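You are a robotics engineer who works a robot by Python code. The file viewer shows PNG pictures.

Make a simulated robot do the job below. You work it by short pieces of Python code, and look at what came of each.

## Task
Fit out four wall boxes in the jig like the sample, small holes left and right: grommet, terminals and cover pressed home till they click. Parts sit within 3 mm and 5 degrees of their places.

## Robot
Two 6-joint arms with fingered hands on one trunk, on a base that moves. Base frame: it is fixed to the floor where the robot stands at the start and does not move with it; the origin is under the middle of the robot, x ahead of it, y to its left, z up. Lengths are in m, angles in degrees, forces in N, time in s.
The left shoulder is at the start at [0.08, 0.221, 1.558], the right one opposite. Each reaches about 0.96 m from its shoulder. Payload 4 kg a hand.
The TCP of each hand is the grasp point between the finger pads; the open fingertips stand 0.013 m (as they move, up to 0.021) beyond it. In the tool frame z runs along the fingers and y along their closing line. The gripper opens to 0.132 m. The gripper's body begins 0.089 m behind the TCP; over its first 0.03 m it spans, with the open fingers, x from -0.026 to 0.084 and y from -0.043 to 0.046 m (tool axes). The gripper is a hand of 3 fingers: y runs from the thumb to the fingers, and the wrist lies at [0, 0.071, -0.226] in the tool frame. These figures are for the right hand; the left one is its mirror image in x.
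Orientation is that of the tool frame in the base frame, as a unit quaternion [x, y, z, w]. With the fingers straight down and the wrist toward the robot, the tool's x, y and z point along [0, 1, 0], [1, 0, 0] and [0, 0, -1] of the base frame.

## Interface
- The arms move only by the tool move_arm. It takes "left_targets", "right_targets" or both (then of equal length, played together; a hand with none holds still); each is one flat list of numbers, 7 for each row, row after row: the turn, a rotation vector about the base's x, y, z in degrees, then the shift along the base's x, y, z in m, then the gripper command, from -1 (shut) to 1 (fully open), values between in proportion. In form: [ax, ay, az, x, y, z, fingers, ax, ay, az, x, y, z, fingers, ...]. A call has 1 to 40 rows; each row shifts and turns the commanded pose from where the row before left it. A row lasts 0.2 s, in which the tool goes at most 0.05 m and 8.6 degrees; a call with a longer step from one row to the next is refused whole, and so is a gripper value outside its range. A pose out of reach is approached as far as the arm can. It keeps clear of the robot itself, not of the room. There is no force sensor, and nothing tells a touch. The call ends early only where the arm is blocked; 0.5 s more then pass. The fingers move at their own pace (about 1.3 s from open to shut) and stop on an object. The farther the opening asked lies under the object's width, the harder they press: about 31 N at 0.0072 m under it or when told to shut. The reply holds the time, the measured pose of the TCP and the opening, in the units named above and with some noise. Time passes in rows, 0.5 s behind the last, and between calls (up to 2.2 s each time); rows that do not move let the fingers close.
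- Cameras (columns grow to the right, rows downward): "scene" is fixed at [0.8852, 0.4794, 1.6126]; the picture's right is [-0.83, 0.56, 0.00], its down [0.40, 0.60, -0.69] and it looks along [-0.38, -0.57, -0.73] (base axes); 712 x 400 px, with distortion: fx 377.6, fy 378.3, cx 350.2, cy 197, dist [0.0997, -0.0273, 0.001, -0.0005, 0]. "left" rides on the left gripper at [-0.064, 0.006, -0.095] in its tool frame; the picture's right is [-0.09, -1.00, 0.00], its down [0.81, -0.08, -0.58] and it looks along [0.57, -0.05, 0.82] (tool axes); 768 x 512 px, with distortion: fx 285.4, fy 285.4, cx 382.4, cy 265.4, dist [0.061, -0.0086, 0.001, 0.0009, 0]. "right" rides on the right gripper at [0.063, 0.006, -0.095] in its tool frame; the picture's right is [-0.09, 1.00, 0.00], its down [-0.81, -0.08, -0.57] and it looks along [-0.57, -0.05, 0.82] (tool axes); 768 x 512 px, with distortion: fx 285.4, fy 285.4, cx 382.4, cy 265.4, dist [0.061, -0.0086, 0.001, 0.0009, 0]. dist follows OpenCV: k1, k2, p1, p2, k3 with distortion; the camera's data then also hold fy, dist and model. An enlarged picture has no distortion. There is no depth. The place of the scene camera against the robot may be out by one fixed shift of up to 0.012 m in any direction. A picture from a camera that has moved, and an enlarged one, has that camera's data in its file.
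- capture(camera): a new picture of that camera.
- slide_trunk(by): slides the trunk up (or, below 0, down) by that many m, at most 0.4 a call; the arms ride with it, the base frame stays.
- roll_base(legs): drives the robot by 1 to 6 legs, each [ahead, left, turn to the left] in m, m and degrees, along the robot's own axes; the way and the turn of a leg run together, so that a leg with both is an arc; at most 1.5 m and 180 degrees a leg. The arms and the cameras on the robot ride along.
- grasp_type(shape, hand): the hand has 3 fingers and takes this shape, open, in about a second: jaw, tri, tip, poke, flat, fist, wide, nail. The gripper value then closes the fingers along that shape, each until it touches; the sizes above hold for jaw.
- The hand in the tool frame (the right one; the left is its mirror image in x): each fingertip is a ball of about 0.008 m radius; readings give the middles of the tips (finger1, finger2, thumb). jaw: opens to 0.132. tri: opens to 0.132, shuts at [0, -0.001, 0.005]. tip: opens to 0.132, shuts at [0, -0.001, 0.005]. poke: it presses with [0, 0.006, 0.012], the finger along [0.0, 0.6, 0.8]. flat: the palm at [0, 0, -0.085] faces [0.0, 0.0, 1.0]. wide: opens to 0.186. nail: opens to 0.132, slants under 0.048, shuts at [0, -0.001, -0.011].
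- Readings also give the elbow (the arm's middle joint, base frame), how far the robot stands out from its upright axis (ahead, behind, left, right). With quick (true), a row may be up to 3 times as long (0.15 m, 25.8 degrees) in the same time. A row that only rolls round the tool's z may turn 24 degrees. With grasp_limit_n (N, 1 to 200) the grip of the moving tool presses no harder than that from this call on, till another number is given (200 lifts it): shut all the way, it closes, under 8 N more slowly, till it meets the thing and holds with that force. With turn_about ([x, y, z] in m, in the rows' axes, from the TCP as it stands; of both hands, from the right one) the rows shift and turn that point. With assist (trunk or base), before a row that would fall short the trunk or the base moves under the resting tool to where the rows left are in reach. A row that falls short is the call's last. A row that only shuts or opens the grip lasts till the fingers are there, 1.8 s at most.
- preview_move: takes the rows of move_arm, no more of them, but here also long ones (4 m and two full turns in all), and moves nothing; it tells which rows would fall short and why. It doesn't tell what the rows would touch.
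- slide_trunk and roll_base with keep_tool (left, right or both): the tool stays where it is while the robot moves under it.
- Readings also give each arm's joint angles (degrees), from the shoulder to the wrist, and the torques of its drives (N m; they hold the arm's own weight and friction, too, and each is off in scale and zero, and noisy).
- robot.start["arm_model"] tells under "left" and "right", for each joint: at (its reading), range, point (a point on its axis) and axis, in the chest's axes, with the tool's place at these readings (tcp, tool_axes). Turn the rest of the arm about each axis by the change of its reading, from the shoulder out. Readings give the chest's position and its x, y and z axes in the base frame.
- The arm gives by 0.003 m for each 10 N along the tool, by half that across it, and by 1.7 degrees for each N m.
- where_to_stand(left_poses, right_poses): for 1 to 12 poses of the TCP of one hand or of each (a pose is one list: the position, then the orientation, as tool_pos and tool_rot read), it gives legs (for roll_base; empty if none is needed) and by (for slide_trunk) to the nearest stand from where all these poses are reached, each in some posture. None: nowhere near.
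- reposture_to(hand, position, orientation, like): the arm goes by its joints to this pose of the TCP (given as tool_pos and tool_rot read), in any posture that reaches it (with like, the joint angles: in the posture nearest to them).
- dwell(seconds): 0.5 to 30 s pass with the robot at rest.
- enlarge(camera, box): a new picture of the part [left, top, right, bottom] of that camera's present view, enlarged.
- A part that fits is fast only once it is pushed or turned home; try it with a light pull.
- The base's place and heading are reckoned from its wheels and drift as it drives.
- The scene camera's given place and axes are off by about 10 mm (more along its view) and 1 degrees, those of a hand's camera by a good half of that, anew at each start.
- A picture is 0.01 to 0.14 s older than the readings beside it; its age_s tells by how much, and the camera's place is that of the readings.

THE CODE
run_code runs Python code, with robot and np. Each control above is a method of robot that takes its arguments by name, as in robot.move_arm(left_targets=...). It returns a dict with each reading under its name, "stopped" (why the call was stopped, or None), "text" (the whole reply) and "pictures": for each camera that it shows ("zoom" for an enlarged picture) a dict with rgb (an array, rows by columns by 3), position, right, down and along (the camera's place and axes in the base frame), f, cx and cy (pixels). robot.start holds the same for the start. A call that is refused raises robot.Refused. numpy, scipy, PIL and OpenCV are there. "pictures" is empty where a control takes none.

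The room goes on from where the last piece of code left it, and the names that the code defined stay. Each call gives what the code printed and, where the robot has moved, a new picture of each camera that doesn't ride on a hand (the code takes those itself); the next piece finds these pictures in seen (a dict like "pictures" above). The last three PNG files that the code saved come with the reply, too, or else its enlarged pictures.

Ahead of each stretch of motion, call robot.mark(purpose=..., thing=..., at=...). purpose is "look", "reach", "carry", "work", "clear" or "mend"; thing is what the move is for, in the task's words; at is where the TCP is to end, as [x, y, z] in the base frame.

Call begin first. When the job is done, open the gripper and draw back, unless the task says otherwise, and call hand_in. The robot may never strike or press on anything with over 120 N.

Request:
begin()

```text
The code runs in /workdir/runs/start0.
clock: 0.0
left_tool_pos: [0.5994, 0.2204, 0.9431]
left_tool_rot: [0.707, 0.707, 0.0, 0.0]
left_opening: 0.1319
left_shape: jaw
left_fingertips: [[-0.0118, 0.0738, 0.0049], [0.0129, 0.0738, 0.0052], [-0.0008, -0.0748, 0.0039]]
left_joint angles: [0.0, 38.9, 0.0, 36.8, 0.0, -115.6, 0.0]
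left_joint torques: [0.04, 16.48, -0.78, 5.96, 0.09, -0.58, -0.09]
left_elbow: [0.3438, 0.2178, 1.2892]
right_tool_pos: [0.2411, -0.6151, 0.9415]
right_tool_rot: [0.708, 0.707, -0.001, 0.0]
right_opening: 0.1319
right_shape: jaw
right_fingertips: [[0.0116, 0.0738, 0.0052], [-0.0115, 0.0738, 0.0049], [-0.0004, -0.0749, 0.004]]
right_joint angles: [59.7, 11.5, 0.0, 79.9, -36.1, -110.0, -66.7]
right_joint torques: [0.3, 12.52, 0.06, 6.97, -0.44, -0.29, 0.04]
right_elbow: [0.1366, -0.3165, 1.196]
trunk travel left (down, up): [-0.811, 0.029]
robot x, y, heading: [-0.0012, -0.0033, -0.1]
stands out: [0.725, 0.29, 0.291, 0.666]
chest position: [0.0038, -0.0015, 1.5578]
chest axes: [[1.0, 0.0, -0.0025], [0.0, 1.0, 0.0009], [0.0025, -0.0009, 1.0]]
at 0 s; pictures: scene
```

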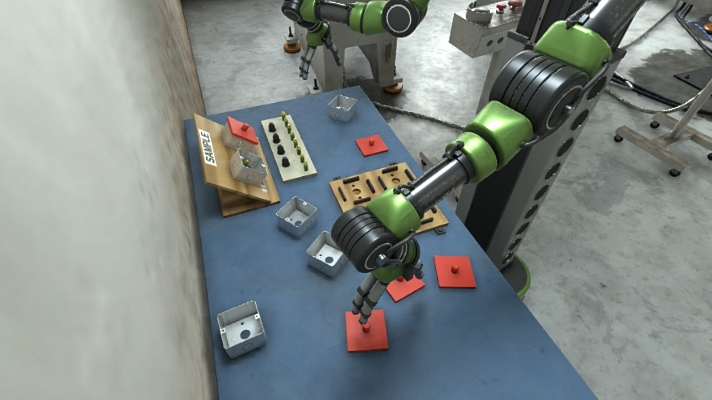

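```python
from PIL import Image
import cv2, json
print(robot.start.keys())
for k,v in robot.start.items():
    if k not in('pictures','text'): print(k,v)
def sv(p,n): Image.fromarray(p['rgb']).save(n)
def cap(c,n=None):
    r=robot.capture(camera=c); p=r['pictures'][c]
    if n: sv(p,n)
    return p
def enl(c,box,n=None):
    r=robot.enlarge(camera=c,box=box); p=r['pictures']['zoom']
    if n: sv(p,n)
    return p
L0=cap('left','l0.png'); R0=cap('right','r0.png'); S0=cap('scene')
print({k:v for k,v in L0.items() if k!='rgb'})
print({k:v for k,v in S0.items() if k!='rgb'})
z=enl('scene',[180,95,330,225],'z0.png')
print({k:v for k,v in z.items() if k!='rgb'},z['rgb'].shape)
```

```text
dict_keys(['stopped', 'text', 'clock', 'left_tool_pos', 'left_tool_rot', 'left_opening', 'left_shape', 'left_fingertips', 'left_joint angles', 'left_joint torques', 'left_elbow', 'right_tool_pos', 'right_tool_rot', 'right_opening', 'right_shape', 'right_fingertips', 'right_joint angles', 'right_joint torques', 'right_elbow', 'trunk travel left (down, up)', 'robot x, y, heading', 'stands out', 'chest position', 'chest axes', 'pictures', 'arm_model'])
stopped None
clock 0.0
left_tool_pos [0.5994, 0.2204, 0.9431]
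left_tool_rot [0.707, 0.707, 0.0, 0.0]
left_opening 0.1319
left_shape jaw
left_fingertips [[-0.0118, 0.0738, 0.0049], [0.0129, 0.0738, 0.0052], [-0.0008, -0.0748, 0.0039]]
left_joint angles [0.0, 38.9, 0.0, 36.8, 0.0, -115.6, 0.0]
left_joint torques [0.04, 16.48, -0.78, 5.96, 0.09, -0.58, -0.09]
left_elbow [0.3438, 0.2178, 1.2892]
right_tool_pos [0.2411, -0.6151, 0.9415]
right_tool_rot [0.708, 0.707, -0.001, 0.0]
right_opening 0.1319
right_shape jaw
right_fingertips [[0.0116, 0.0738, 0.0052], [-0.0115, 0.0738, 0.0049], [-0.0004, -0.0749, 0.004]]
right_joint angles [59.7, 11.5, 0.0, 79.9, -36.1, -110.0, -66.7]
right_joint torques [0.3, 12.52, 0.06, 6.97, -0.44, -0.29, 0.04]
right_elbow [0.1366, -0.3165, 1.196]
trunk travel left (down, up) [-0.811, 0.029]
robot x, y, heading [-0.0012, -0.0033, -0.1]
stands out [0.725, 0.29, 0.291, 0.666]
chest position [0.0038, -0.0015, 1.5578]
chest axes [[1.0, 0.0, -0.0025], [0.0, 1.0, 0.0009], [0.0025, -0.0009, 1.0]]
arm_model {'left': {'at': [0.01, 38.94, 0.0, 36.84, 0.01, -115.6, 0.0], 'range': [[-107.0, 107.0], [-66.0, 124.0], [0.0, 0.0], [2.0, 147.0], [-164.0, 164.0], [-115.0, 115.0], [-172.0, 172.0]], 'point': [[0.0759, 0.2223, 0.1037], [0.0761, 0.2222, 0.0001], [0.1471, 0.2222, -0.0872], [0.342, 0.222, -0.267], [0.4389, 0.222, -0.3305], [0.6645, 0.222, -0.387], [0.6198, 0.2219, -0.4409]], 'axis': [[-0.0025, 0.0009, 1.0], [0.0002, -1.0, 0.0009], [0.0, 0.0, 0.0], [0.0002, -1.0, 0.0009], [-0.97, 0.0, 0.2433], [0.0002, -1.0, 0.001], [0.6385, 0.0009, 0.7696]], 'slides': [False, False, False, False, False, False, False], 'tcp': [0.5951, 0.2218, -0.613], 'tool_axes': [[-0.0003, 1.0, -0.001], [1.0, 0.0003, 0.0056], [0.0056, -0.001, -1.0]]}, 'right': {'at': [59.7, 11.5, 0.0, 79.86, -36.13, -109.96, -66.72], 'range': [[-107.0, 107.0], [-66.0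, 124.0], [0.0, 0.0], [2.0, 147.0], [-164.0, 164.0], [-115.0, 115.0], [-172.0, 172.0]], 'point': [[0.0759, -0.2193, 0.1041], [0.0761, -0.2194, 0.0005], [0.0877, -0.2389, -0.1097], [0.1335, -0.3164, -0.3591], [0.1893, -0.4117, -0.3943], [0.3065, -0.6124, -0.3883], [0.2618, -0.6125, -0.4421]], 'axis': [[0.0025, -0.0009, -1.0], [-0.8634, -0.5045, -0.0017], [0.0, 0.0, 0.0], [-0.8634, -0.5045, -0.0017], [0.5043, -0.8631, 0.0257], [-0.7058, -0.3949, 0.5881], [-0.6397, -0.0011, -0.7686]], 'slides': [False, False, False, False, False, False, False], 'tcp': [0.2367, -0.6127, -0.6142], 'tool_axes': [[-0.0004, 1.0, -0.0011], [1.0, 0.0005, 0.004], [0.004, -0.0011, -1.0]]}}
{'position': array([0.6054, 0.1568, 1.0357]), 'right': array([-9.956e-01, -9.360e-02,  4.000e-04]), 'down': array([-0.0762,  0.814 ,  0.5759]), 'along': array([-0.0543,  0.5734, -0.8174]), 'f': 285.4, 'cx': 382.4, 'cy': 265.4, 'fy': 285.4, 'dist': array([ 0.061 , -0.0086,  0.001 ,  0.0009,  0.    ]), 'model': 'radial', 'age_s': 0.046}
{'position': array([0.8852, 0.4794, 1.6126]), 'right': array([-0.8308,  0.5566,  0.    ]), 'down': array([ 0.4045,  0.6037, -0.687 ]), 'along': array([-0.3824, -0.5707, -0.7267]), 'f': 377.6, 'cx': 350.2, 'cy': 197.0, 'fy': 378.3, 'dist': array([ 0.0997, -0.0273,  0.001 , -0.0005,  0.    ]), 'model': 'radial', 'age_s': 0.086}
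{'position': array([0.8852, 0.4794, 1.6126]), 'right': array([-0.8308,  0.5566,  0.    ]), 'down': array([ 0.4045,  0.6037, -0.687 ]), 'along': array([-0.3824, -0.5707, -0.7267]), 'f': 1162.9, 'cx': 643.7, 'cy': 311.6, 'age_s': 0.086} (398, 712, 3)
at 0 s; pictures: l0.png, r0.png, z0.png
```

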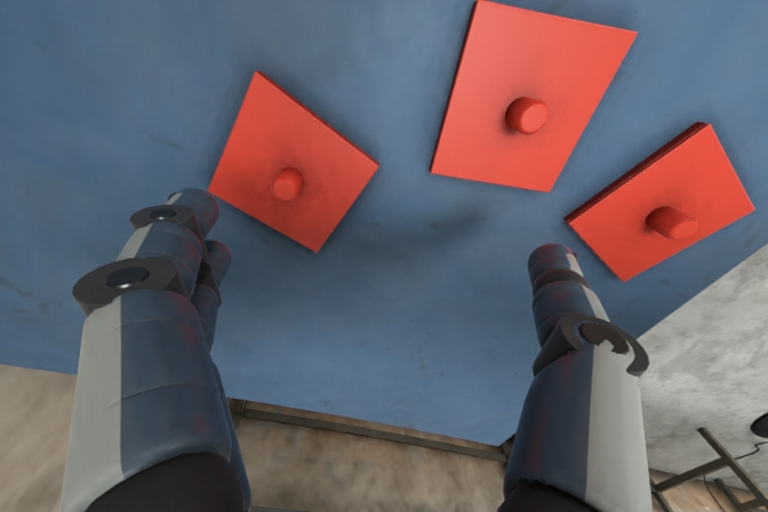

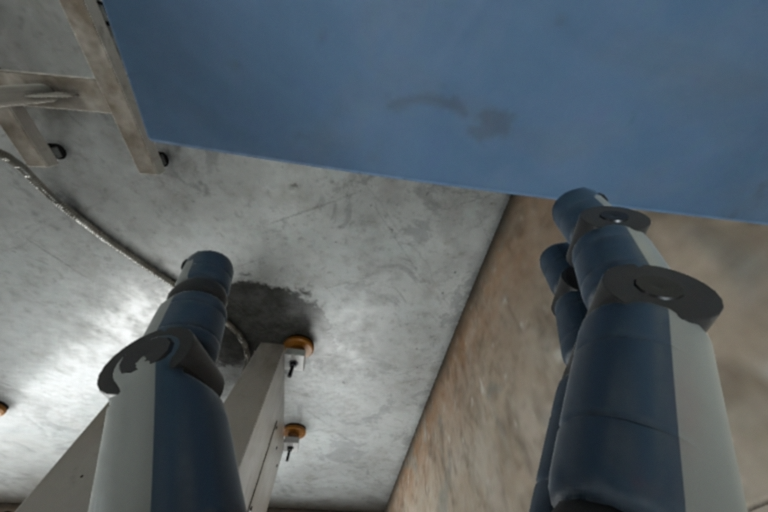

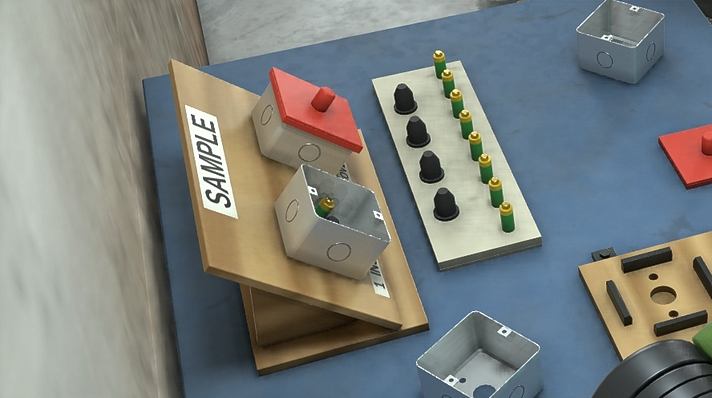

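```python
z1=enl('scene',[220,140,285,195],'z1.png')
z2=enl('scene',[325,155,455,245],'z2.png')
z3=enl('scene',[265,190,360,285],'z3.png')
```

```text
at 0 s; pictures: z1.png, z2.png, z3.png
```

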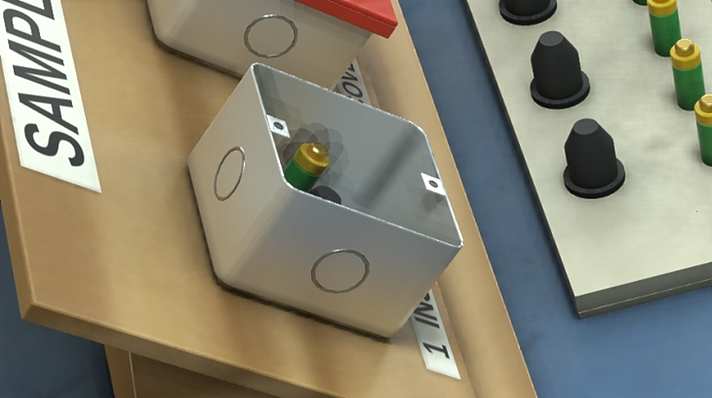

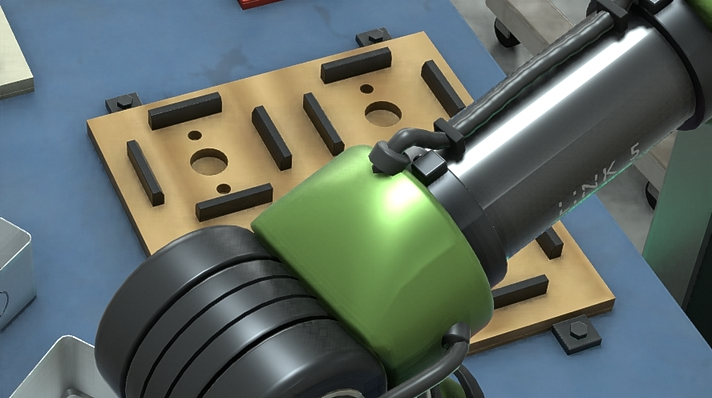

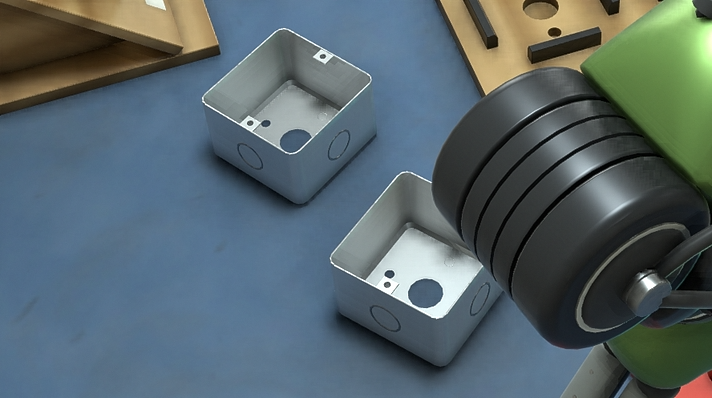

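```python
z4=enl('scene',[205,295,285,365],'z4.png')
z5=enl('scene',[315,85,400,160],'z5.png')
z6=enl('scene',[255,105,325,185],'z6.png')
```

```text
at 0 s; pictures: z4.png, z5.png, z6.png
```

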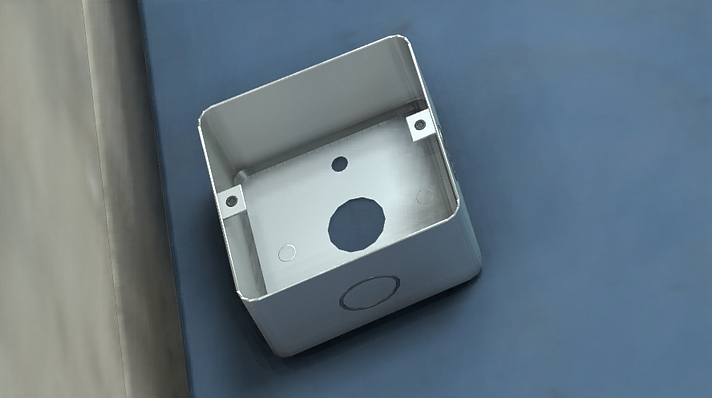

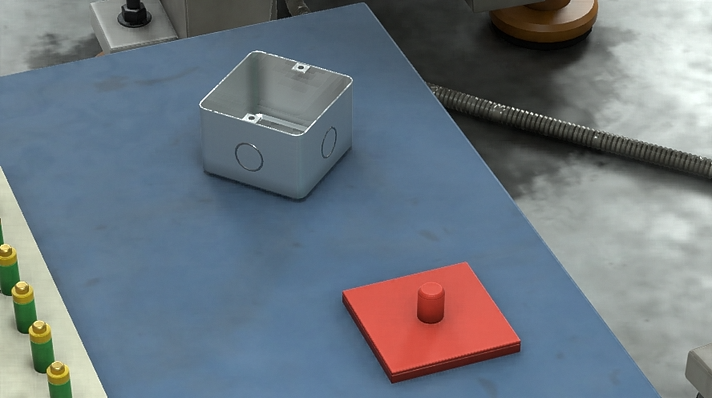

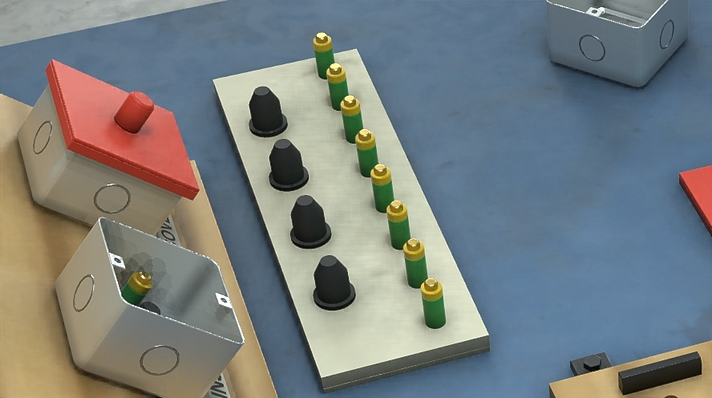

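```python
from scipy.spatial.transform import Rotation as Rot
np.set_printoptions(precision=4,suppress=True,linewidth=150)
def Kd(p):
    K=np.array([[p['f'],0,p['cx']],[0,p.get('fy',p['f']),p['cy']],[0,0,1.]])
    d=np.array(p.get('dist',np.zeros(5)),float)
    return K,d
def Rc(p):
    M=np.array([p['right'],p['down'],p['along']],float).T
    U,_,Vt=np.linalg.svd(M); return U@Vt
def ray(p,uv):
    K,d=Kd(p)
    n=cv2.undistortPointsIter(np.array([[uv]],float),K,d,None,None,(3,50,1e-9))[0,0]
    v=Rc(p)@np.array([n[0],n[1],1]); return np.array(p['position'],float),v/np.linalg.norm(v)
def hit(p,uv,z):
    o,v=ray(p,uv); return o+v*(z-o[2])/v[2]
def proj(p,X):
    K,d=Kd(p); X=np.atleast_2d(np.array(X,float))
    Xc=(X-np.array(p['position']))@Rc(p)
    return cv2.projectPoints(Xc,np.zeros(3),np.zeros(3),K,d)[0][:,0]
def tri(obs):
    A=np.zeros((3,3));b=np.zeros(3);rs=[]
    for p,uv in obs:
        o,v=ray(p,uv);M=np.eye(3)-np.outer(v,v);A+=M;b+=M@o;rs.append((o,M))
    X=np.linalg.solve(A,b)
    return X,[float(np.linalg.norm(M@(X-o)).round(4)) for o,M in rs]
z7=enl('scene',[335,240,490,360],'z7.png')
z8=enl('left',[400,0,768,300],'z8.png')
```

```text
at 0 s; pictures: z7.png, z8.png
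```

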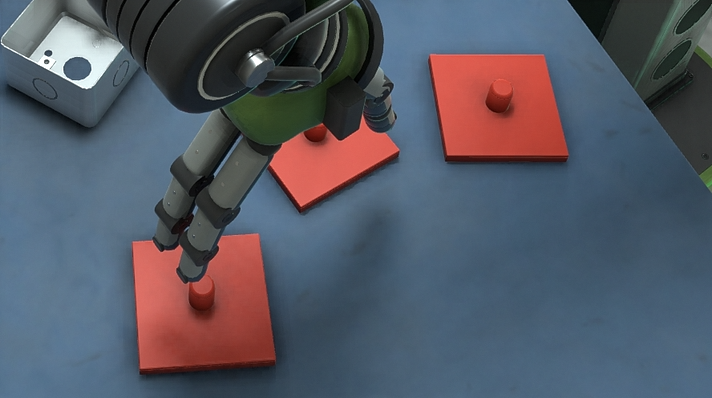

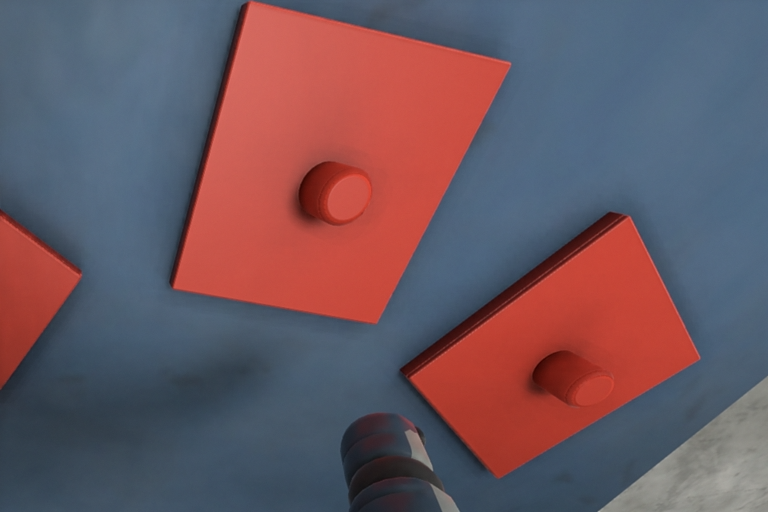

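```python
A=[((133,241),(256,71)),((259,234),(379,165)),((275,362),(317,251)),((140,370),(208,189))]
PA=[]
for a,b in A:
    X,e=tri([(z7,a),(L0,b)]);print(X,e);PA.append(X)
print([np.linalg.norm(PA[i]-PA[i-1]).round(4) for i in range(4)])
C=[((430,54),(629,216)),((545,54),(700,357)),((568,156),(498,477)),((446,156),(409,376))]
PC=[]
for a,b in C:
    X,e=tri([(z7,a),(z8,b)]);print(X,e);PC.append(X)
print([np.linalg.norm(PC[i]-PC[i-1]).round(4) for i in range(4)])
for z in (0.84,0.85,0.86,0.87):
    P=[hit(L0,b,z) for a,b in A];print(z,[np.linalg.norm(P[i]-P[i-1]).round(4) for i in range(4)],np.mean(P,0))
    P=[hit(z7,a,z) for a,b in A];print(z,[np.linalg.norm(P[i]-P[i-1]).round(4) for i in range(4)],np.mean(P,0))
```

```text
[0.676  0.1627 0.8507] [0.0077, 0.0077]
[0.6083 0.2034 0.8608] [0.0063, 0.0063]
[0.6483 0.2718 0.8548] [0.006, 0.006]
[0.7176 0.2319 0.8504] [0.0066, 0.0066]
[np.float64(0.0808), np.float64(0.0796), np.float64(0.0794), np.float64(0.0801)]
[0.445  0.169  0.8792] [0.003, 0.003]
[0.3738 0.2108 0.8691] [0.0047, 0.0047]
[0.4159 0.273  0.8662] [0.002, 0.002]
[0.4823 0.2286 0.8707] [0.0005, 0.0005]
[np.float64(0.0708), np.float64(0.0831), np.float64(0.0752), np.float64(0.08)]
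0.84 [np.float64(0.0841), np.float64(0.0842), np.float64(0.0846), np.float64(0.0847)] [0.6605 0.2268 0.84  ]
0.84 [np.float64(0.0835), np.float64(0.0821), np.float64(0.0835), np.float64(0.0819)] [0.6632 0.2083 0.84  ]
0.85 [np.float64(0.0798), np.float64(0.0799), np.float64(0.0803), np.float64(0.0804)] [0.6577 0.2233 0.85  ]
0.85 [np.float64(0.0824), np.float64(0.081), np.float64(0.0825), np.float64(0.0808)] [0.6661 0.2118 0.85  ]
0.86 [np.float64(0.0755), np.float64(0.0756), np.float64(0.076), np.float64(0.076)] [0.6549 0.2197 0.86  ]
0.86 [np.float64(0.0813), np.float64(0.0799), np.float64(0.0814), np.float64(0.0798)] [0.669  0.2153 0.86  ]
0.87 [np.float64(0.0712), np.float64(0.0713), np.float64(0.0717), np.float64(0.0717)] [0.6521 0.2161 0.87  ]
0.87 [np.float64(0.0803), np.float64(0.0789), np.float64(0.0803), np.float64(0.0787)] [0.6719 0.2189 0.87  ]
at 0 s; pictures: none, as the robot has not moved
```

```python
zt=0.845
def show(name,p,pts,z):
    P=[hit(p,a,z) for a in pts]
    print(name,[q[:2].round(4).tolist() for q in P],'mean',np.mean(P,0).round(4),'edges',[float(np.linalg.norm(P[i]-P[i-1]).round(4)) for i in range(len(P))])
    return P
show('jig',z2,[(87,121),(425,32),(615,297)],zt+0.012)
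show('jig holes',z2,[(209,162),(194,135),(223,188),(383,114),(366,89)],zt+0.012)
show('tray',z6,[(213,80),(356,49),(490,336),(323,377)],zt+0.012)
show('groms',z6,[(267,124),(288,177),(311,233),(334,294)],zt+0.012)
show('terms',z6,[(325,73),(339,104),(353,136),(368,170),(383,205),(400,242),(417,281),(435,321)],zt+0.012)
show('box far left',z4,[(194,110),(405,30),(462,215),(243,305)],zt+0.05)
show('box right',z5,[(196,104),(255,48),(357,77),(301,139)],zt+0.05)
show('box m1',z3,[(198,100),(281,24),(378,77),(297,159)],zt+0.05)
show('box m2',z3,[(326,262),(404,168),(440,324)],zt+0.05)
show('cover r',z5,[(342,292),(467,263),(521,341),(392,374)],zt+0.008)
show('table',S0,[(184,120),(359,86),(597,399),(218,399)],zt)
show('sample base',z0,[(259,374),(428,329),(359,130)],zt)
```

```text
jig [[0.506, -0.1953], [0.2699, -0.141], [0.3269, 0.1014]] mean [ 0.3676 -0.0783  0.857 ] edges [0.3465, 0.2422, 0.249]
jig holes [[0.4615, -0.1212], [0.4559, -0.1463], [0.4671, -0.0978], [0.3436, -0.0942], [0.3381, -0.1189]] mean [ 0.4132 -0.1157  0.857 ] edges [0.1235, 0.0258, 0.0498, 0.1236, 0.0253]
tray [[0.541, -0.5731], [0.4435, -0.5515], [0.5138, -0.249], [0.6107, -0.2725]] mean [ 0.5273 -0.4115  0.857 ] edges [0.3086, 0.0998, 0.3106, 0.0997]
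groms [[0.5322, -0.508], [0.5456, -0.4496], [0.5585, -0.3915], [0.5727, -0.3328]] mean [ 0.5523 -0.4205  0.857 ] edges [0.1798, 0.0599, 0.0596, 0.0603]
terms [[0.4742, -0.5381], [0.4826, -0.5013], [0.4911, -0.4648], [0.4998, -0.4275], [0.5085, -0.3908], [0.5169, -0.3532], [0.5257, -0.3155], [0.5342, -0.2783]] mean [ 0.5041 -0.4087  0.857 ] edges [0.2667, 0.0378, 0.0374, 0.0383, 0.0377, 0.0385, 0.0387, 0.0382]
box far left [[0.9069, 0.0343], [0.8331, 0.0469], [0.8455, 0.121], [0.9181, 0.109]] mean [0.8759 0.0778 0.895 ] edges [0.0755, 0.0749, 0.0752, 0.0736]
box right [[0.3331, -0.482], [0.2668, -0.5164], [0.2309, -0.4509], [0.2993, -0.4128]] mean [ 0.2825 -0.4655  0.895 ] edges [0.077, 0.0747, 0.0747, 0.0783]
box m1 [[0.6959, -0.1408], [0.6254, -0.1686], [0.5976, -0.097], [0.6685, -0.0684]] mean [ 0.6469 -0.1187  0.895 ] edges [0.0774, 0.0759, 0.0768, 0.0764]
box m2 [[0.6897, 0.0037], [0.6207, -0.0285], [0.6591, 0.0718]] mean [0.6565 0.0157 0.895 ] edges [0.0747, 0.0761, 0.1074]
cover r [[0.3333, -0.3172], [0.2539, -0.2982], [0.2721, -0.2209], [0.352, -0.2388]] mean [ 0.3028 -0.2688  0.853 ] edges [0.0807, 0.0817, 0.0794, 0.0818]
table [[0.7484, -0.7327], [0.128, -0.59], [0.3899, 0.537], [0.9611, 0.1614]] mean [ 0.5569 -0.1561  0.845 ] edges [0.9191, 0.6366, 1.157, 0.6836]
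Traceback (most recent call last):
  File "code6", line 18, in <module>
    show('sample base',z0,[(259,374),(428,329),(359,130)],zt)
                       ^^
NameError: name 'z0' is not defined
at 0 s; pictures: none, as the robot has not moved
```

```python
from scipy.optimize import least_squares
AM=robot.start['arm_model']
def fk(h,q,allp=False):
    m=AM[h]; R=np.eye(3); t=np.zeros(3); pts=[]
    for i in range(7):
        a=np.array(m['axis'][i]); p=np.array(m['point'][i]); pts.append(R@p+t)
        if np.linalg.norm(a)<0.5: continue
        Ri=Rot.from_rotvec(a/np.linalg.norm(a)*np.radians(q[i]-m['at'][i])).as_matrix()
        t=R@(p-Ri@p)+t; R=R@Ri
    P=R@np.array(m['tcp'])+t; M=R@np.array(m['tool_axes']).T
    return (P,M,pts) if allp else (P,M)
CH=np.array([0.0038,-0.0015,1.5578])
R0m=np.array([[0,1,0],[1,0,0],[0,0,-1.]]).T
def Rz(a): return Rot.from_euler('z',a,degrees=True).as_matrix()
def Rx(a): return Rot.from_euler('x',a,degrees=True).as_matrix()
def Ry(a): return Rot.from_euler('y',a,degrees=True).as_matrix()
def ori(yaw): return Rz(yaw)@R0m
def ik(h,P,M,q0,ch=None):
    ch=CH if ch is None else ch
    idx=[0,1,3,4,5,6]; rg=np.array(AM[h]['range'])[idx]
    def f(x):
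        q=np.zeros(7);q[idx]=x;p,m=fk(h,q)
        return np.r_[(p+ch-P),0.2*Rot.from_matrix(m@M.T).as_rotvec()]
    x0=np.clip(np.array(q0,float)[idx],rg[:,0]+.01,rg[:,1]-.01)
    s=least_squares(f,x0,bounds=(rg[:,0],rg[:,1]),x_scale=50)
    q=np.zeros(7);q[idx]=s.x
    return q,np.linalg.norm(s.fun)
qL=np.array(robot.start['left_joint angles']);qR=np.array(robot.start['right_joint angles'])
def scan(h,P,yaws,ch=None):
    print(h,P)
    for y in yaws:
        best=None
        s=1 if h=='right' else -1
        for q0 in ([20,20,0,70,0,-100,0],[20,20,0,70,40,-80,90],[20,20,0,70,-40,-80,-90],[0,20,0,70,0,-40,170],[0,20,0,70,0,-40,-170]):
            q,e=ik(h,np.array(P),ori(y),q0,ch)
            if best is None or e<best[1]-1e-4: best=(q,e)
        print('  ',y,best[0].round(0),round(best[1],4))
Y=[-13,32,77,122,167,-148,-103,-58]
scan('right',[0.35,-0.09,0.88],Y)
scan('right',[0.49,0.0,0.88],Y)
scan('right',[0.53,-0.53,0.88],Y)
scan('right',[0.28,-0.465,0.88],Y)
scan('right',[0.647,-0.119,0.88],Y)
scan('left',[0.656,0.016,0.88],Y)
scan('left',[0.66,0.22,0.87],Y)
```

```text
right [0.35, -0.09, 0.88]
   -13 [ -19.   -3.    0.   86.   22. -115.   36.] 0.0073
   32 [ -27.   -4.    0.   86.   -4. -115.   -6.] 0.0288
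   77 [ -35.   -4.    0.   87.  -28. -113.  -46.] 0.0
   122 [-40. -11.   0.  94. -39. -90. -80.] 0.0
   167 [ -36.  -19.    0.  101.  -35.  -59. -118.] 0.0
   -148 [-24. -22.   0. 103.   8. -42. 168.] 0.0
   -103 [-14. -17.   0.  99.  39. -67. 106.] 0.0
   -58 [-13.  -9.   0.  92.  38. -97.  71.] 0.0
right [0.49, 0.0, 0.88]
   -13 [ -23.   27.    0.   46.   23. -106.   36.] 0.0
   32 [ -29.   31.    0.   39.   -2. -110.   -3.] 0.0
   77 [ -34.   26.    0.   48.  -27. -104.  -42.] 0.0
   122 [-37.  16.   0.  63. -40. -85. -79.] 0.0
   167 [ -35.    7.    0.   75.  -34.  -58. -120.] 0.0
   -148 [-27.   3.   0.  79.   6. -43. 172.] 0.003
   -103 [-21.   8.   0.  74.  37. -62. 112.] 0.0
   -58 [-20.  17.   0.  61.  39. -89.  73.] 0.0
right [0.53, -0.53, 0.88]
   -13 [ 32.  47.   0.  12. -12. -92. -16.] 0.0275
   32 [ 28.  46.   0.  12. -34. -80. -47.] 0.0091
   77 [ 27.  28.   0.  44. -42. -68. -89.] 0.0
   122 [  31.   18.    0.   59.  -25.  -44. -140.] 0.0
   167 [ 38.  18.   0.  59.  23. -43. 143.] 0.0
   -148 [ 42.  27.   0.  45.  42. -66.  91.] 0.0
   -103 [ 41.  46.   0.  12.  35. -80.  49.] 0.0079
   -58 [ 37.  47.   0.  12.  13. -91.  17.] 0.027
right [0.28, -0.465, 0.88]
   -13 [  44.   -1.    0.   84.  -22. -115.  -36.] 0.0077
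   32 [ 39.  -6.   0.  90. -38. -97. -71.] 0.0
   77 [  39.  -15.    0.   97.  -39.  -68. -106.] 0.0
   122 [  49.  -19.    0.  101.   -9.  -43. -166.] 0.0
   167 [ 60. -17.   0.  99.  34. -58. 121.] 0.0
   -148 [ 64.  -9.   0.  92.  40. -89.  81.] 0.0
   -103 [  60.   -2.    0.   85.   28. -112.   47.] 0.0
   -58 [  52.   -2.    0.   83.    4. -115.    7.] 0.028
right [0.647, -0.119, 0.88]
   -13 [ -8.  48.   0.  12.  13. -89.  17.] 0.0438
   32 [-12.  48.   0.  12. -12. -89. -16.] 0.0441
   77 [-16.  47.   0.  12. -35. -78. -47.] 0.0256
   122 [-17.  38.   0.  27. -45. -61. -84.] 0.0
   167 [ -13.   25.    0.   49.  -26.  -40. -139.] 0.0
   -148 [ -7.  25.   0.  50.  25. -40. 141.] 0.0
   -103 [ -3.  37.   0.  28.  45. -61.  85.] 0.0
   -58 [ -4.  47.   0.  12.  35. -77.  48.] 0.0248
left [0.656, 0.016, 0.88]
   -13 [-19.  49.   0.  12.   4. -88.   5.] 0.066
   32 [-15.  48.   0.  12.  28. -80.  37.] 0.0535
   77 [-13.  46.   0.  12.  45. -62.  67.] 0.0266
   122 [-15.  40.   0.  22.  43. -40. 108.] 0.0
   167 [ -20.   33.    0.   36.  -10.  -30. -166.] 0.0
   -148 [-25.  45.   0.  12. -50. -44. -90.] 0.0052
   -103 [-26.  47.   0.  12. -41. -68. -58.] 0.0352
   -58 [-23.  48.   0.  12. -22. -83. -28.] 0.0589
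left [0.66, 0.22, 0.87]
   -13 [ -1.  47.   0.  12.  -7. -88.  -9.] 0.0517
   32 [  3.  47.   0.  12.  18. -86.  23.] 0.0476
   77 [  6.  46.   0.  12.  39. -72.  53.] 0.0259
   122 [  6.  37.   0.  26.  46. -54.  91.] 0.0
   167 [  2.  26.   0.  46.  17. -34. 154.] 0.0
   -148 [  -4.   28.    0.   42.  -35.  -42. -123.] 0.0
   -103 [ -7.  45.   0.  12. -47. -60. -71.] 0.0086
   -58 [ -5.  46.   0.  12. -31. -79. -41.] 0.0368
at 0 s; pictures: none, as the robot has not moved
```

```python
import time
def hori(h,yaw,tilt): return Rz(yaw)@Ry(-tilt)@ori(90 if h=='left' else -90)
def bik(h,P,M,dz):
    best=None
    for q0 in ([20,20,0,70,0,-100,0],[20,20,0,70,40,-80,90],[20,20,0,70,-40,-80,-90],[0,20,0,70,0,-40,170],[0,20,0,70,0,-40,-170]):
        q,e=ik(h,np.array(P),M,q0,CH+[0,0,dz])
        if best is None or e<best[1]-1e-4: best=(q,e)
    return best
T=[('left','D45',[0.876,0.078,0.88],hori('left',-10,45)),('left','D45up',[0.86,0.078,0.96],hori('left',-10,45)),('left','D55',[0.876,0.078,0.88],hori('left',-10,55)),
('left','nestFL45',[0.49,0,0.89],hori('left',-13,45)),('left','C',[0.656,0.016,0.88],hori('left',25,35)),('left','nestNL',[0.37,0.03,0.89],hori('left',-13,35)),
('right','A',[0.28,-0.465,0.88],hori('right',28,35)),('right','nestNR',[0.344,-0.094,0.89],hori('right',-13,35)),('right','B',[0.647,-0.119,0.88],hori('right',21,35)),
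('right','tray77',[0.53,-0.51,0.88],ori(77)),('right','tray-103',[0.53,-0.51,0.88],ori(-103)),('right','NR77',[0.344,-0.094,0.89],ori(77)),('right','NR-103',[0.344,-0.094,0.89],ori(-103)),('right','NR167',[0.344,-0.094,0.89],ori(167)),('right','FL167',[0.49,0.02,0.89],ori(167)),('right','NR-13',[0.344,-0.094,0.89],ori(-13))]
for dz in (0,-0.12,-0.25):
    print('dz',dz)
    for h,n,P,M in T:
        q,e=bik(h,P,M,dz);print('  ',n,q.round(0),round(e,4))
```

```text
dz 0
   D45 [ -7.  45.   0.  12.  74. -37.  17.] 0.1062
   D45up [ -6.  49.   0.  12.  71. -42.  22.] 0.048
   D55 [ -6.  43.   0.  12.  84. -35.   5.] 0.1062
   nestFL45 [-23.  -9.   0.  83.  58. -39.  48.] 0.0
   C [-24.  20.   0.  50.  15. -19. 115.] 0.0
   nestNL [-27. -24.   0.  99.  49. -43.  64.] 0.0
   A [  72.    2.    0.   72.   23. -115.  -20.] 0.0272
   nestNR [-36. -31.   0. 103.  15. -21. 115.] 0.0
   B [  1.  20.   0.  50.  55. -68.  33.] 0.0
   tray77 [ 25.  26.   0.  48. -42. -70. -89.] 0.0
   tray-103 [ 40.  45.   0.  12.  36. -80.  50.] 0.0009
   NR77 [ -35.   -5.    0.   91.  -28. -114.  -47.] 0.0
   NR-103 [-13. -18.   0. 102.  38. -69. 107.] 0.0
   NR167 [ -36.  -20.    0.  103.  -34.  -60. -119.] 0.0
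   FL167 [ -37.    8.    0.   75.  -35.  -60. -119.] 0.0
   NR-13 [ -19.   -6.    0.   90.   22. -115.   37.] 0.0131
dz -0.12
   D45 [ -5.  52.   0.  12.  68. -43.  25.] 0.0397
   D45up [ -4.  49.   0.  30.  57. -56.  43.] 0.0
   D55 [ -5.  50.   0.  12.  79. -41.  10.] 0.0361
   nestFL45 [-23. -13.   0. 107.  43. -52.  69.] 0.0
   C [-24.  14.   0.  79.   7. -42. 123.] 0.0
   nestNL [-27. -28.   0. 122.  38. -57.  81.] 0.0
   A [  70.  -13.    0.  106.   30. -115.   -7.] 0.0871
   nestNR [-36. -36.   0. 126.   9. -39. 122.] 0.0
   B [  1.  14.   0.  79.  50. -83.  53.] 0.0
   tray77 [  25.   21.    0.   76.  -39.  -87. -104.] 0.0
   tray-103 [  40.   30.    0.   62.   37. -108.   70.] 0.0
   NR77 [ -32.  -14.    0.  116.  -31. -115.  -59.] 0.0515
   NR-103 [-13. -19.   0. 123.  35. -85. 119.] 0.0
   NR167 [ -36.  -21.    0.  124.  -30.  -77. -130.] 0.0
   FL167 [ -37.    7.    0.   96.  -30.  -77. -130.] 0.0
   NR-13 [ -22.  -16.    0.  117.   25. -115.   47.] 0.0677
dz -0.25
   D45 [ -4.  51.   0.  36.  54. -60.  49.] 0.0
   D45up [ -4.  46.   0.  58.  47. -71.  64.] 0.0
   D55 [ -4.  44.   0.  43.  60. -55.  40.] 0.0
   nestFL45 [-23. -10.   0. 126.  35. -70.  85.] 0.0
   C [-24.  16.   0.  98.   5. -63. 126.] 0.0
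   nestNL [-27. -24.   0. 142.  32. -77.  96.] 0.0
   A [  67.  -21.    0.  130.   38. -115.    9.] 0.1341
   nestNR [-36. -34.   0. 147.   6. -62. 125.] 0.0008
   B [  1.  17.   0.  97.  50. -96.  69.] 0.0
   tray77 [  25.   25.    0.   92.  -40. -103. -117.] 0.0
   tray-103 [  39.   29.    0.   83.   43. -115.   86.] 0.0366
   NR77 [ -29.  -19.    0.  138.  -34. -115.  -70.] 0.1026
   NR-103 [ -13.  -12.    0.  140.   37. -105.  133.] 0.0
   NR167 [ -36.  -14.    0.  142.  -29.  -98. -143.] 0.0
   FL167 [ -37.   13.    0.  111.  -30.  -96. -141.] 0.0
   NR-13 [ -25.  -22.    0.  139.   27. -115.   56.] 0.1193
at 0 s; pictures: none, as the robot has not moved
```

```python
import pickle
from scipy.spatial.transform import Slerp
def read(n=6):
    out={}
    rs=[robot.capture(camera='scene') for i in range(n)]
    for h in ('left','right'):
        P=np.array([r[h+'_tool_pos'] for r in rs]); Q=Rot.from_quat([r[h+'_tool_rot'] for r in rs])
        out[h]=dict(p=P.mean(0),R=Q.mean().as_matrix(),sd=P.std(0),rsd=np.degrees((Q*Q.mean().inv()).as_rotvec()).std(0),open=np.mean([r[h+'_opening'] for r in rs]),tips=np.mean([r[h+'_fingertips'] for r in rs],0),q=np.mean([r[h+'_joint angles'] for r in rs],0),tq=np.mean([r[h+'_joint torques'] for r in rs],0))
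    out['chest']=np.mean([r['chest position'] for r in rs],0); out['clock']=rs[-1]['clock']
    return out
t=time.time()
r=robot.capture(camera='left'); print(r.keys()); print(r['text']); print(time.time()-t)
t=time.time(); r=robot.enlarge(camera='left',box=[0,0,256,170]); print(time.time()-t, r['pictures']['zoom']['rgb'].shape,{k:v for k,v in r['pictures']['zoom'].items() if k!='rgb'})
for i in range(3):
    r=robot.capture(camera='left');print(r['pictures']['left']['position'],r['pictures']['left']['along'],r.get('left_tool_pos'),r.get('left_tool_rot'))
```

```text
dict_keys(['stopped', 'text', 'taken', 'pictures'])
taken
1.6921970844268799
1.1918156147003174 (512, 768, 3) {'position': array([0.6054, 0.1568, 1.0357]), 'right': array([-0.9956, -0.0936,  0.0004]), 'down': array([-0.0762,  0.814 ,  0.5759]), 'along': array([-0.0543,  0.5734, -0.8174]), 'f': 890.0, 'cx': 1127.8, 'cy': 790.3, 'age_s': 0.046}
[0.6054 0.1568 1.0357] [-0.0543  0.5734 -0.8174] None None
[0.6054 0.1568 1.0357] [-0.0543  0.5734 -0.8174] None None
[0.6054 0.1568 1.0357] [-0.0543  0.5734 -0.8174] None None
at 0 s; pictures: 015_zoom.png
```

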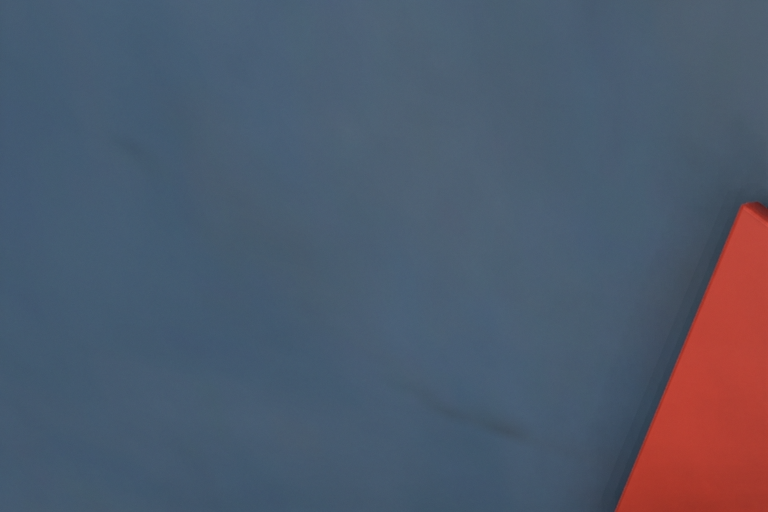

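```python
for h,p in (('left',L0),('right',R0)):
    P=np.array(robot.start[h+'_tool_pos']);M=Rot.from_quat(robot.start[h+'_tool_rot']).as_matrix()
    print(h,p['position'],M.T@(p['position']-P)); print(M.T@Rc(p))
    a,b=fk(h,robot.start[h+'_joint angles']);print(a+CH)
LAST=robot.start
CMD={h:dict(p=np.array(robot.start[h+'_tool_pos']),R=R0m.copy(),g=1.0) for h in('left','right')}
def G(w): return float(np.clip(2*w/0.132-1,-1,1))
def path(h,wps,v=0.04,w=7.0,smooth=True):
    # wps: list of (pos,R,g[,speed per row]); None keeps the value
    c=CMD[h]; Ps=[c['p']];Rs=[c['R']];Gs=[c['g']];S=[0.]
    for wp in wps:
        p=Ps[-1] if wp[0] is None else np.array(wp[0],float); R=Rs[-1] if wp[1] is None else wp[1]; g=Gs[-1] if wp[2] is None else wp[2]
        vv=wp[3] if len(wp)>3 else v
        s=max(np.linalg.norm(p-Ps[-1])/vv,np.degrees(Rot.from_matrix(R@Rs[-1].T).magnitude())/w,0.3)
        Ps.append(p);Rs.append(R);Gs.append(g);S.append(S[-1]+s)
    n=max(1,int(np.ceil(S[-1]-1e-6))); ss=np.clip(np.linspace(0,S[-1],n+1),0,S[-1])
    P=np.array([np.interp(ss,S,np.array(Ps)[:,k]) for k in range(3)]).T
    Q=Slerp(S,Rot.from_matrix(Rs))(ss); g=np.interp(ss,S,Gs)
    if smooth and n>=3:
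        ix=lambda i:min(max(i,0),n)
        P2=[];Q2=[];g2=[]
        for i in range(-1,n+2):
            k=[ix(i-1),ix(i),ix(i+1)];wt=np.array([.25,.5,.25])
            P2.append(wt@P[k]);Q2.append(Q[k].mean(wt).as_matrix());g2.append(wt@g[k])
        P=np.array(P2);Q=Rot.from_matrix(Q2);g=np.array(g2)
    rows=[]
    for i in range(1,len(P)):
        rows.append(list(np.degrees((Q[i]*Q[i-1].inv()).as_rotvec()))+list(P[i]-P[i-1])+[float(np.clip(g[i],-1,1))])
    return rows,dict(p=Ps[-1],R=Rs[-1],g=Gs[-1])
def build(left=None,right=None,**kw):
    rows={};end={}
    for h,w in(('left',left),('right',right)):
        if w is not None: rows[h],end[h]=path(h,w,**kw)
    n=max(len(r) for r in rows.values())
    for h in rows: rows[h]+= [[0]*6+[rows[h][-1][6]]]*(n-len(rows[h]))
    return {h+'_targets':[float(x) for r in rows[h] for x in r] for h in rows},end,n
def pose(h,r=None):
    r=r or LAST
    return np.array(r[h+'_tool_pos']),Rot.from_quat(r[h+'_tool_rot']).as_matrix()
def rep(h):
    p,R=pose(h);c=CMD[h]
    print(h,'t',LAST['clock'],'pos',p,'err mm',((p-c['p'])*1000).round(1),'rot err',np.degrees(Rot.from_matrix(R@c['R'].T).as_rotvec()).round(2),'open',LAST[h+'_opening'],'q',LAST[h+'_joint angles'],'chest z',LAST['chest position'][2])
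LOG=[]
def go(left=None,right=None,opt={},**kw):
    global LAST
    a,end,n=build(left,right,**kw)
    r=robot.move_arm(**a,**opt); LAST=r
    for h in end: CMD[h]=end[h]
    LOG.append({k:v for k,v in r.items() if k!='pictures'})
    if r['stopped']: print('STOPPED',r['stopped'],r['text'])
    for h in end: rep(h)
    return r
def pv(left=None,right=None,**kw):
    a,end,n=build(left,right,**kw); r=robot.preview_move(**a); print(n,'rows',r['text'])
pv(right=[([0.25,-0.56,0.99],ori(10),None),([0.275,-0.47,0.985],ori(28),G(0.11))])
pv(right=[([0.25,-0.56,0.99],ori(10),None),([0.275,-0.47,0.985],ori(28),G(0.11)),([0.275,-0.47,0.875],None,None),([0.275,-0.47,0.97],None,None),([0.46,-0.12,0.97],ori(-13),None),([0.46,-0.12,0.88],ori(-13),None)])
for P,y in (([0.275,-0.47,0.98],28),([0.275,-0.47,0.95],28),([0.46,-0.12,0.95],-13),([0.46,-0.12,0.88],-13)): print(bik('right',P,ori(y),0))
```

```text
left [0.6054 0.1568 1.0357] [-0.0636  0.006  -0.0926]
[[-0.0936  0.8139  0.5734]
 [-0.9956 -0.0762 -0.0543]
 [-0.0005 -0.5759  0.8175]]
[0.5982 0.2203 0.9443]
right [ 0.2488 -0.5534  1.0353] [ 0.0616  0.0075 -0.0939]
[[-0.0912 -0.8157 -0.5712]
 [ 0.9958 -0.075  -0.0519]
 [-0.0005 -0.5736  0.8192]]
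[ 0.2406 -0.6142  0.9438]
7 rows every row is in reach
right fingertips at the last pose, as now bent (base frame): [[0.334, -0.423, 0.981], [0.345, -0.444, 0.981], [0.208, -0.504, 0.982]]
24 rows right hand would fall short: row 12, 13, 14, 15, 16, 17, 18, 19, 20, 21 (row 12: joint 5 at its end (1 is at the shoulder); short by 0.022 m and 2.0 degrees; no clear posture reaches the last pose from here; it does with the base 0.0 m ahead and -0.1 to the left; it does with the tool turned by [15.0, -3.0, 0.0] degrees about the base axes; with assist the robot looks for a place from which the rows are in reach)
right fingertips at the last pose, as now bent (base frame): [[0.534, -0.123, 0.876], [0.529, -0.146, 0.876], [0.386, -0.101, 0.877]]
(array([  40.0245,   -7.0279,    0.    ,  107.2448,  -40.056 , -111.9743,  -79.6689]), np.float64(1.132314337753488e-14))
(array([  40.0296,   -7.1483,    0.    ,  102.3641,  -38.8959, -108.1096,  -76.2889]), np.float64(2.039670818089916e-09))
(array([ -12.0451,    5.5037,    0.    ,   85.2815,   18.6103, -115.    ,   32.0952]), np.float64(0.04987156340360045))
(array([ -10.9238,   13.559 ,    0.    ,   65.7311,   16.873 , -115.    ,   26.4263]), np.float64(0.005197930144068211))
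at 0 s; pictures: scene
```

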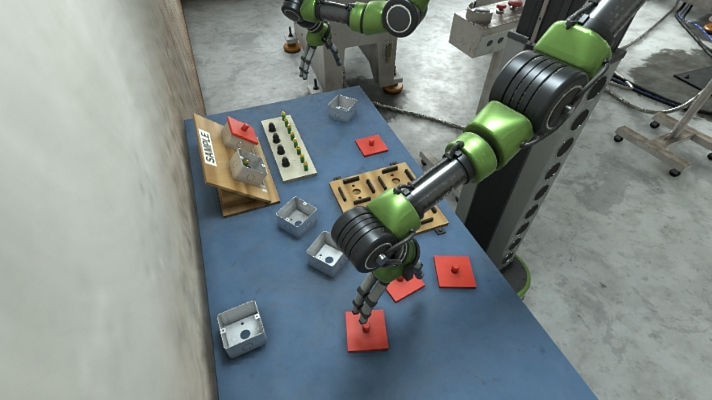

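```python
def follow(h,q0,poses,dz=0,n=4):
    q=np.array(q0,float);p,M=fk(h,q);p=p+CH+[0,0,dz];worst=0;marg=1e9;trav=0;qs=[]
    rg=np.array(AM[h]['range'])
    for P,R in poses:
        sl=Slerp([0,1],Rot.from_matrix([M,R]))
        for s in np.linspace(0,1,n+1)[1:]:
            q2,e=ik(h,p+(np.array(P)-p)*s,sl(s).as_matrix(),q,CH+[0,0,dz]);trav+=np.abs(q2-q).max();q=q2;worst=max(worst,e)
            m=np.minimum(q-rg[:,0],rg[:,1]-q);m[2]=99;m[3]=min(q[3]-12,m[3]);marg=min(marg,m.min())
        p,M=np.array(P),R;qs.append(q.round(0).astype(int).tolist())
    return round(worst,4),round(marg,1),round(trav),qs
for nest in ([0.46,-0.12],[0.344,-0.094]):
  for y in (28,118):
    for y2 in (y-41,y+139):
      for t in (-35,-20,0,20,35):
        M=ori(y)@Ry(t);M2=ori(y2)@Ry(t)
        w=follow('right',qR,[([0.275,-0.47,0.98],M),([0.275,-0.47,0.88],M),([0.275,-0.47,0.95],M),(nest+[0.95],M2),(nest+[0.88],M2)])
        if w[0]<0.002: print(nest,y,y2,t,M[:,2].round(2),w)
```

```text
[0.46, -0.12] 28 167 -20 [ 0.16 -0.3  -0.94] (np.float64(0.0), np.float64(7.2), 182, [[34, -18, 0, 114, -44, -99, -61], [34, -16, 0, 96, -44, -87, -49], [34, -18, 0, 109, -44, -95, -57], [-8, -13, 0, 106, 1, -49, -152], [-8, -11, 0, 92, 1, -37, -152]])
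[0.46, -0.12] 28 167 0 [ 0.  0. -1.] (np.float64(0.0), np.float64(3.0), 153, [[40, -7, 0, 107, -40, -112, -80], [40, -6, 0, 89, -37, -99, -69], [40, -7, 0, 102, -39, -108, -76], [-21, -8, 0, 103, -24, -63, -141], [-21, -6, 0, 90, -27, -52, -136]])
[0.46, -0.12] 118 77 0 [ 0.  0. -1.] (np.float64(0.0015), np.float64(0.0), 245, [[49, -21, 0, 119, -10, -59, -165], [49, -19, 0, 101, -12, -43, -161], [49, -21, 0, 114, -10, -54, -164], [-23, 7, 0, 86, -35, -115, -63], [-23, 9, 0, 72, -32, -105, -56]])
[0.344, -0.094] 28 167 -35 [ 0.27 -0.51 -0.82] (np.float64(0.0), np.float64(1.6), 233, [[27, -25, 0, 115, -51, -90, -43], [27, -21, 0, 95, -52, -80, -30], [27, -24, 0, 109, -51, -87, -39], [-6, -32, 0, 114, 22, -34, -161], [-6, -29, 0, 100, 30, -24, -170]])
[0.344, -0.094] 28 167 -20 [ 0.16 -0.3  -0.94] (np.float64(0.0), np.float64(7.2), 171, [[34, -18, 0, 114, -44, -99, -61], [34, -16, 0, 96, -44, -87, -49], [34, -18, 0, 109, -44, -95, -57], [-21, -29, 0, 117, -12, -45, -134], [-21, -27, 0, 104, -15, -34, -130]])
[0.344, -0.094] 28 167 0 [ 0.  0. -1.] (np.float64(0.0), np.float64(3.0), 154, [[40, -7, 0, 107, -40, -112, -80], [40, -6, 0, 89, -37, -99, -69], [40, -7, 0, 102, -39, -108, -76], [-36, -22, 0, 114, -32, -68, -125], [-36, -20, 0, 101, -35, -58, -118]])
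at 0 s; pictures: none, as the robot has not moved
```

```python
Lw=[([0.63,0.005,0.985],hori('left',25,35),G(0.11))]
Rw=[([0.25,-0.56,0.975],ori(10),None),([0.275,-0.47,0.975],ori(28),G(0.11))]
print(follow('left',qL,[(Lw[0][0],Lw[0][1]),([0.656,0.016,0.875],hori('left',25,35)),([0.656,0.016,0.95],hori('left',25,35)),([0.37,0.03,0.95],hori('left',-13,35)),([0.37,0.03,0.885],hori('left',-13,35))],n=8))
for dz in (0,-0.1,-0.2):
  for t in (35,45):
    print(dz,t,follow('left',bik('left',[0.45,0,0.95],hori('left',-13,t),dz)[0],[([0.647,-0.119,0.96],hori('left',21,t)),([0.647,-0.119,0.875],hori('left',21,t)),([0.647,-0.119,0.95],hori('left',21,t)),([0.46,-0.12,0.95],hori('left',-13,t)),([0.46,-0.12,0.885],hori('left',-13,t))],dz=dz,n=6))
pv(Lw,Rw)
```

```text
(np.float64(0.0024), np.float64(0.0), 244, [[-27, 11, 0, 81, 4, -41, 127], [-24, 20, 0, 48, 15, -18, 114], [-24, 15, 0, 69, 9, -34, 121], [-27, -27, 0, 111, 42, -50, 73], [-27, -24, 0, 98, 49, -43, 63]])
0 35 (np.float64(0.0051), np.float64(0.0), 232, [[-37, 26, 0, 55, -4, -30, 138], [-37, 41, 0, 12, -38, -2, 172], [-37, 26, 0, 52, -4, -28, 138], [-42, -3, 0, 91, 30, -45, 93], [-42, 0, 0, 77, 37, -35, 83]])
0 45 (np.float64(0.0195), np.float64(0.0), 231, [[-40, 24, 0, 53, -25, -23, 152], [-38, 32, 0, 27, -44, -6, 172], [-40, 25, 0, 50, -28, -21, 155], [-45, -6, 0, 90, 30, -32, 87], [-45, -3, 0, 75, 43, -23, 72]])
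-0.1 35 (np.float64(0.0), np.float64(33.1), 129, [[-37, 23, 0, 75, -3, -48, 136], [-37, 25, 0, 59, -4, -33, 137], [-37, 23, 0, 74, -3, -46, 136], [-42, -2, 0, 107, 24, -60, 102], [-42, -3, 0, 97, 27, -50, 97]])
-0.1 45 (np.float64(0.0), np.float64(22.8), 151, [[-40, 21, 0, 75, -15, -40, 140], [-40, 23, 0, 57, -22, -26, 149], [-40, 21, 0, 73, -15, -39, 141], [-45, -7, 0, 108, 21, -47, 98], [-45, -7, 0, 97, 26, -37, 91]])
-0.2 35 (np.float64(0.0), np.float64(20.5), 114, [[-37, 26, 0, 88, -2, -63, 135], [-37, 24, 0, 77, -3, -50, 136], [-37, 26, 0, 87, -2, -62, 135], [-42, 2, 0, 120, 21, -75, 109], [-42, -1, 0, 112, 23, -65, 105]])
-0.2 45 (np.float64(0.0), np.float64(19.1), 120, [[-40, 23, 0, 89, -11, -56, 135], [-40, 21, 0, 78, -14, -43, 139], [-40, 23, 0, 88, -12, -54, 136], [-44, -3, 0, 121, 17, -63, 105], [-45, -6, 0, 113, 19, -53, 101]])
19 rows left hand would fall short: row 3 (row 3: joint 5 at its end (1 is at the shoulder); short by 0.013 m and 7.0 degrees; another posture of the arm reaches the last pose; with assist the robot looks for a place from which the rows are in reach)
left fingertips at the last pose, as now bent (base frame): [[0.609, 0.077, 0.989], [0.591, 0.069, 0.975], [0.663, -0.062, 0.982]]
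right fingertips at the last pose, as now bent (base frame): [[0.334, -0.423, 0.971], [0.345, -0.444, 0.971], [0.208, -0.504, 0.972]]
at 0 s; pictures: scene
```

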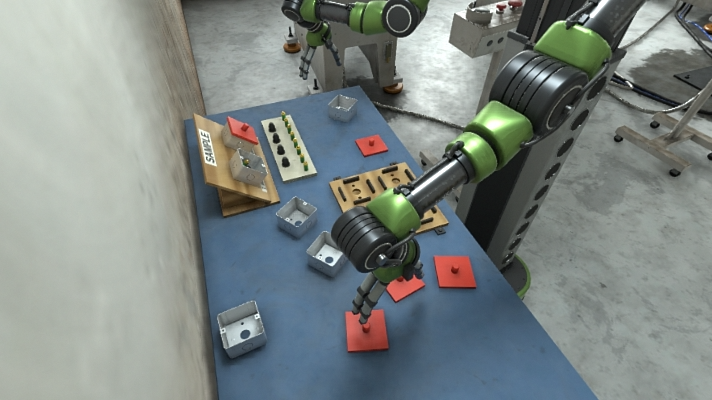

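```python
def chest(): return np.array([CH[0],CH[1],LAST['chest position'][2]])
def jpath(h,P,R,g,n=8,start=None,seed=None,lift=0.0):
    c=start or CMD[h]; ch=chest()
    q0,e0=ik(h,c['p'],c['R'],c.get('q',LAST[h+'_joint angles']),ch)
    if seed is None:
        q1=q0;sl=Slerp([0,1],Rot.from_matrix([c['R'],R]))
        for s in np.linspace(0,1,7)[1:]: q1,e=ik(h,c['p']+(np.array(P)-c['p'])*s,sl(s).as_matrix(),q1,ch)
    else: q1,e=ik(h,np.array(P),R,seed,ch)
    assert e<1e-3,(q1,e)
    W=[]
    for s in np.linspace(0,1,n+1)[1:-1]:
        p,M=fk(h,q0+(q1-q0)*s); U,_,Vt=np.linalg.svd(M)
        W.append((p+ch+[0,0,lift*np.sin(np.pi*s)],U@Vt,c['g']+(g-c['g'])*s))
    W.append((np.array(P,float),R,g))
    return W
Lw=jpath('left',[0.63,0.005,0.985],hori('left',25,35),G(0.11))
print([w[0].round(3).tolist() for w in Lw])
pv(Lw,Rw)
```

```text
[[0.63, 0.211, 0.931], [0.653, 0.196, 0.929], [0.668, 0.177, 0.934], [0.673, 0.154, 0.942], [0.67, 0.125, 0.951], [0.661, 0.09, 0.96], [0.647, 0.05, 0.971], [0.63, 0.005, 0.985]]
22 rows every row is in reach
left fingertips at the last pose, as now bent (base frame): [[0.609, 0.078, 0.988], [0.591, 0.069, 0.975], [0.663, -0.062, 0.982]]
right fingertips at the last pose, as now bent (base frame): [[0.334, -0.423, 0.971], [0.345, -0.444, 0.971], [0.208, -0.504, 0.972]]
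at 0 s; pictures: scene
```

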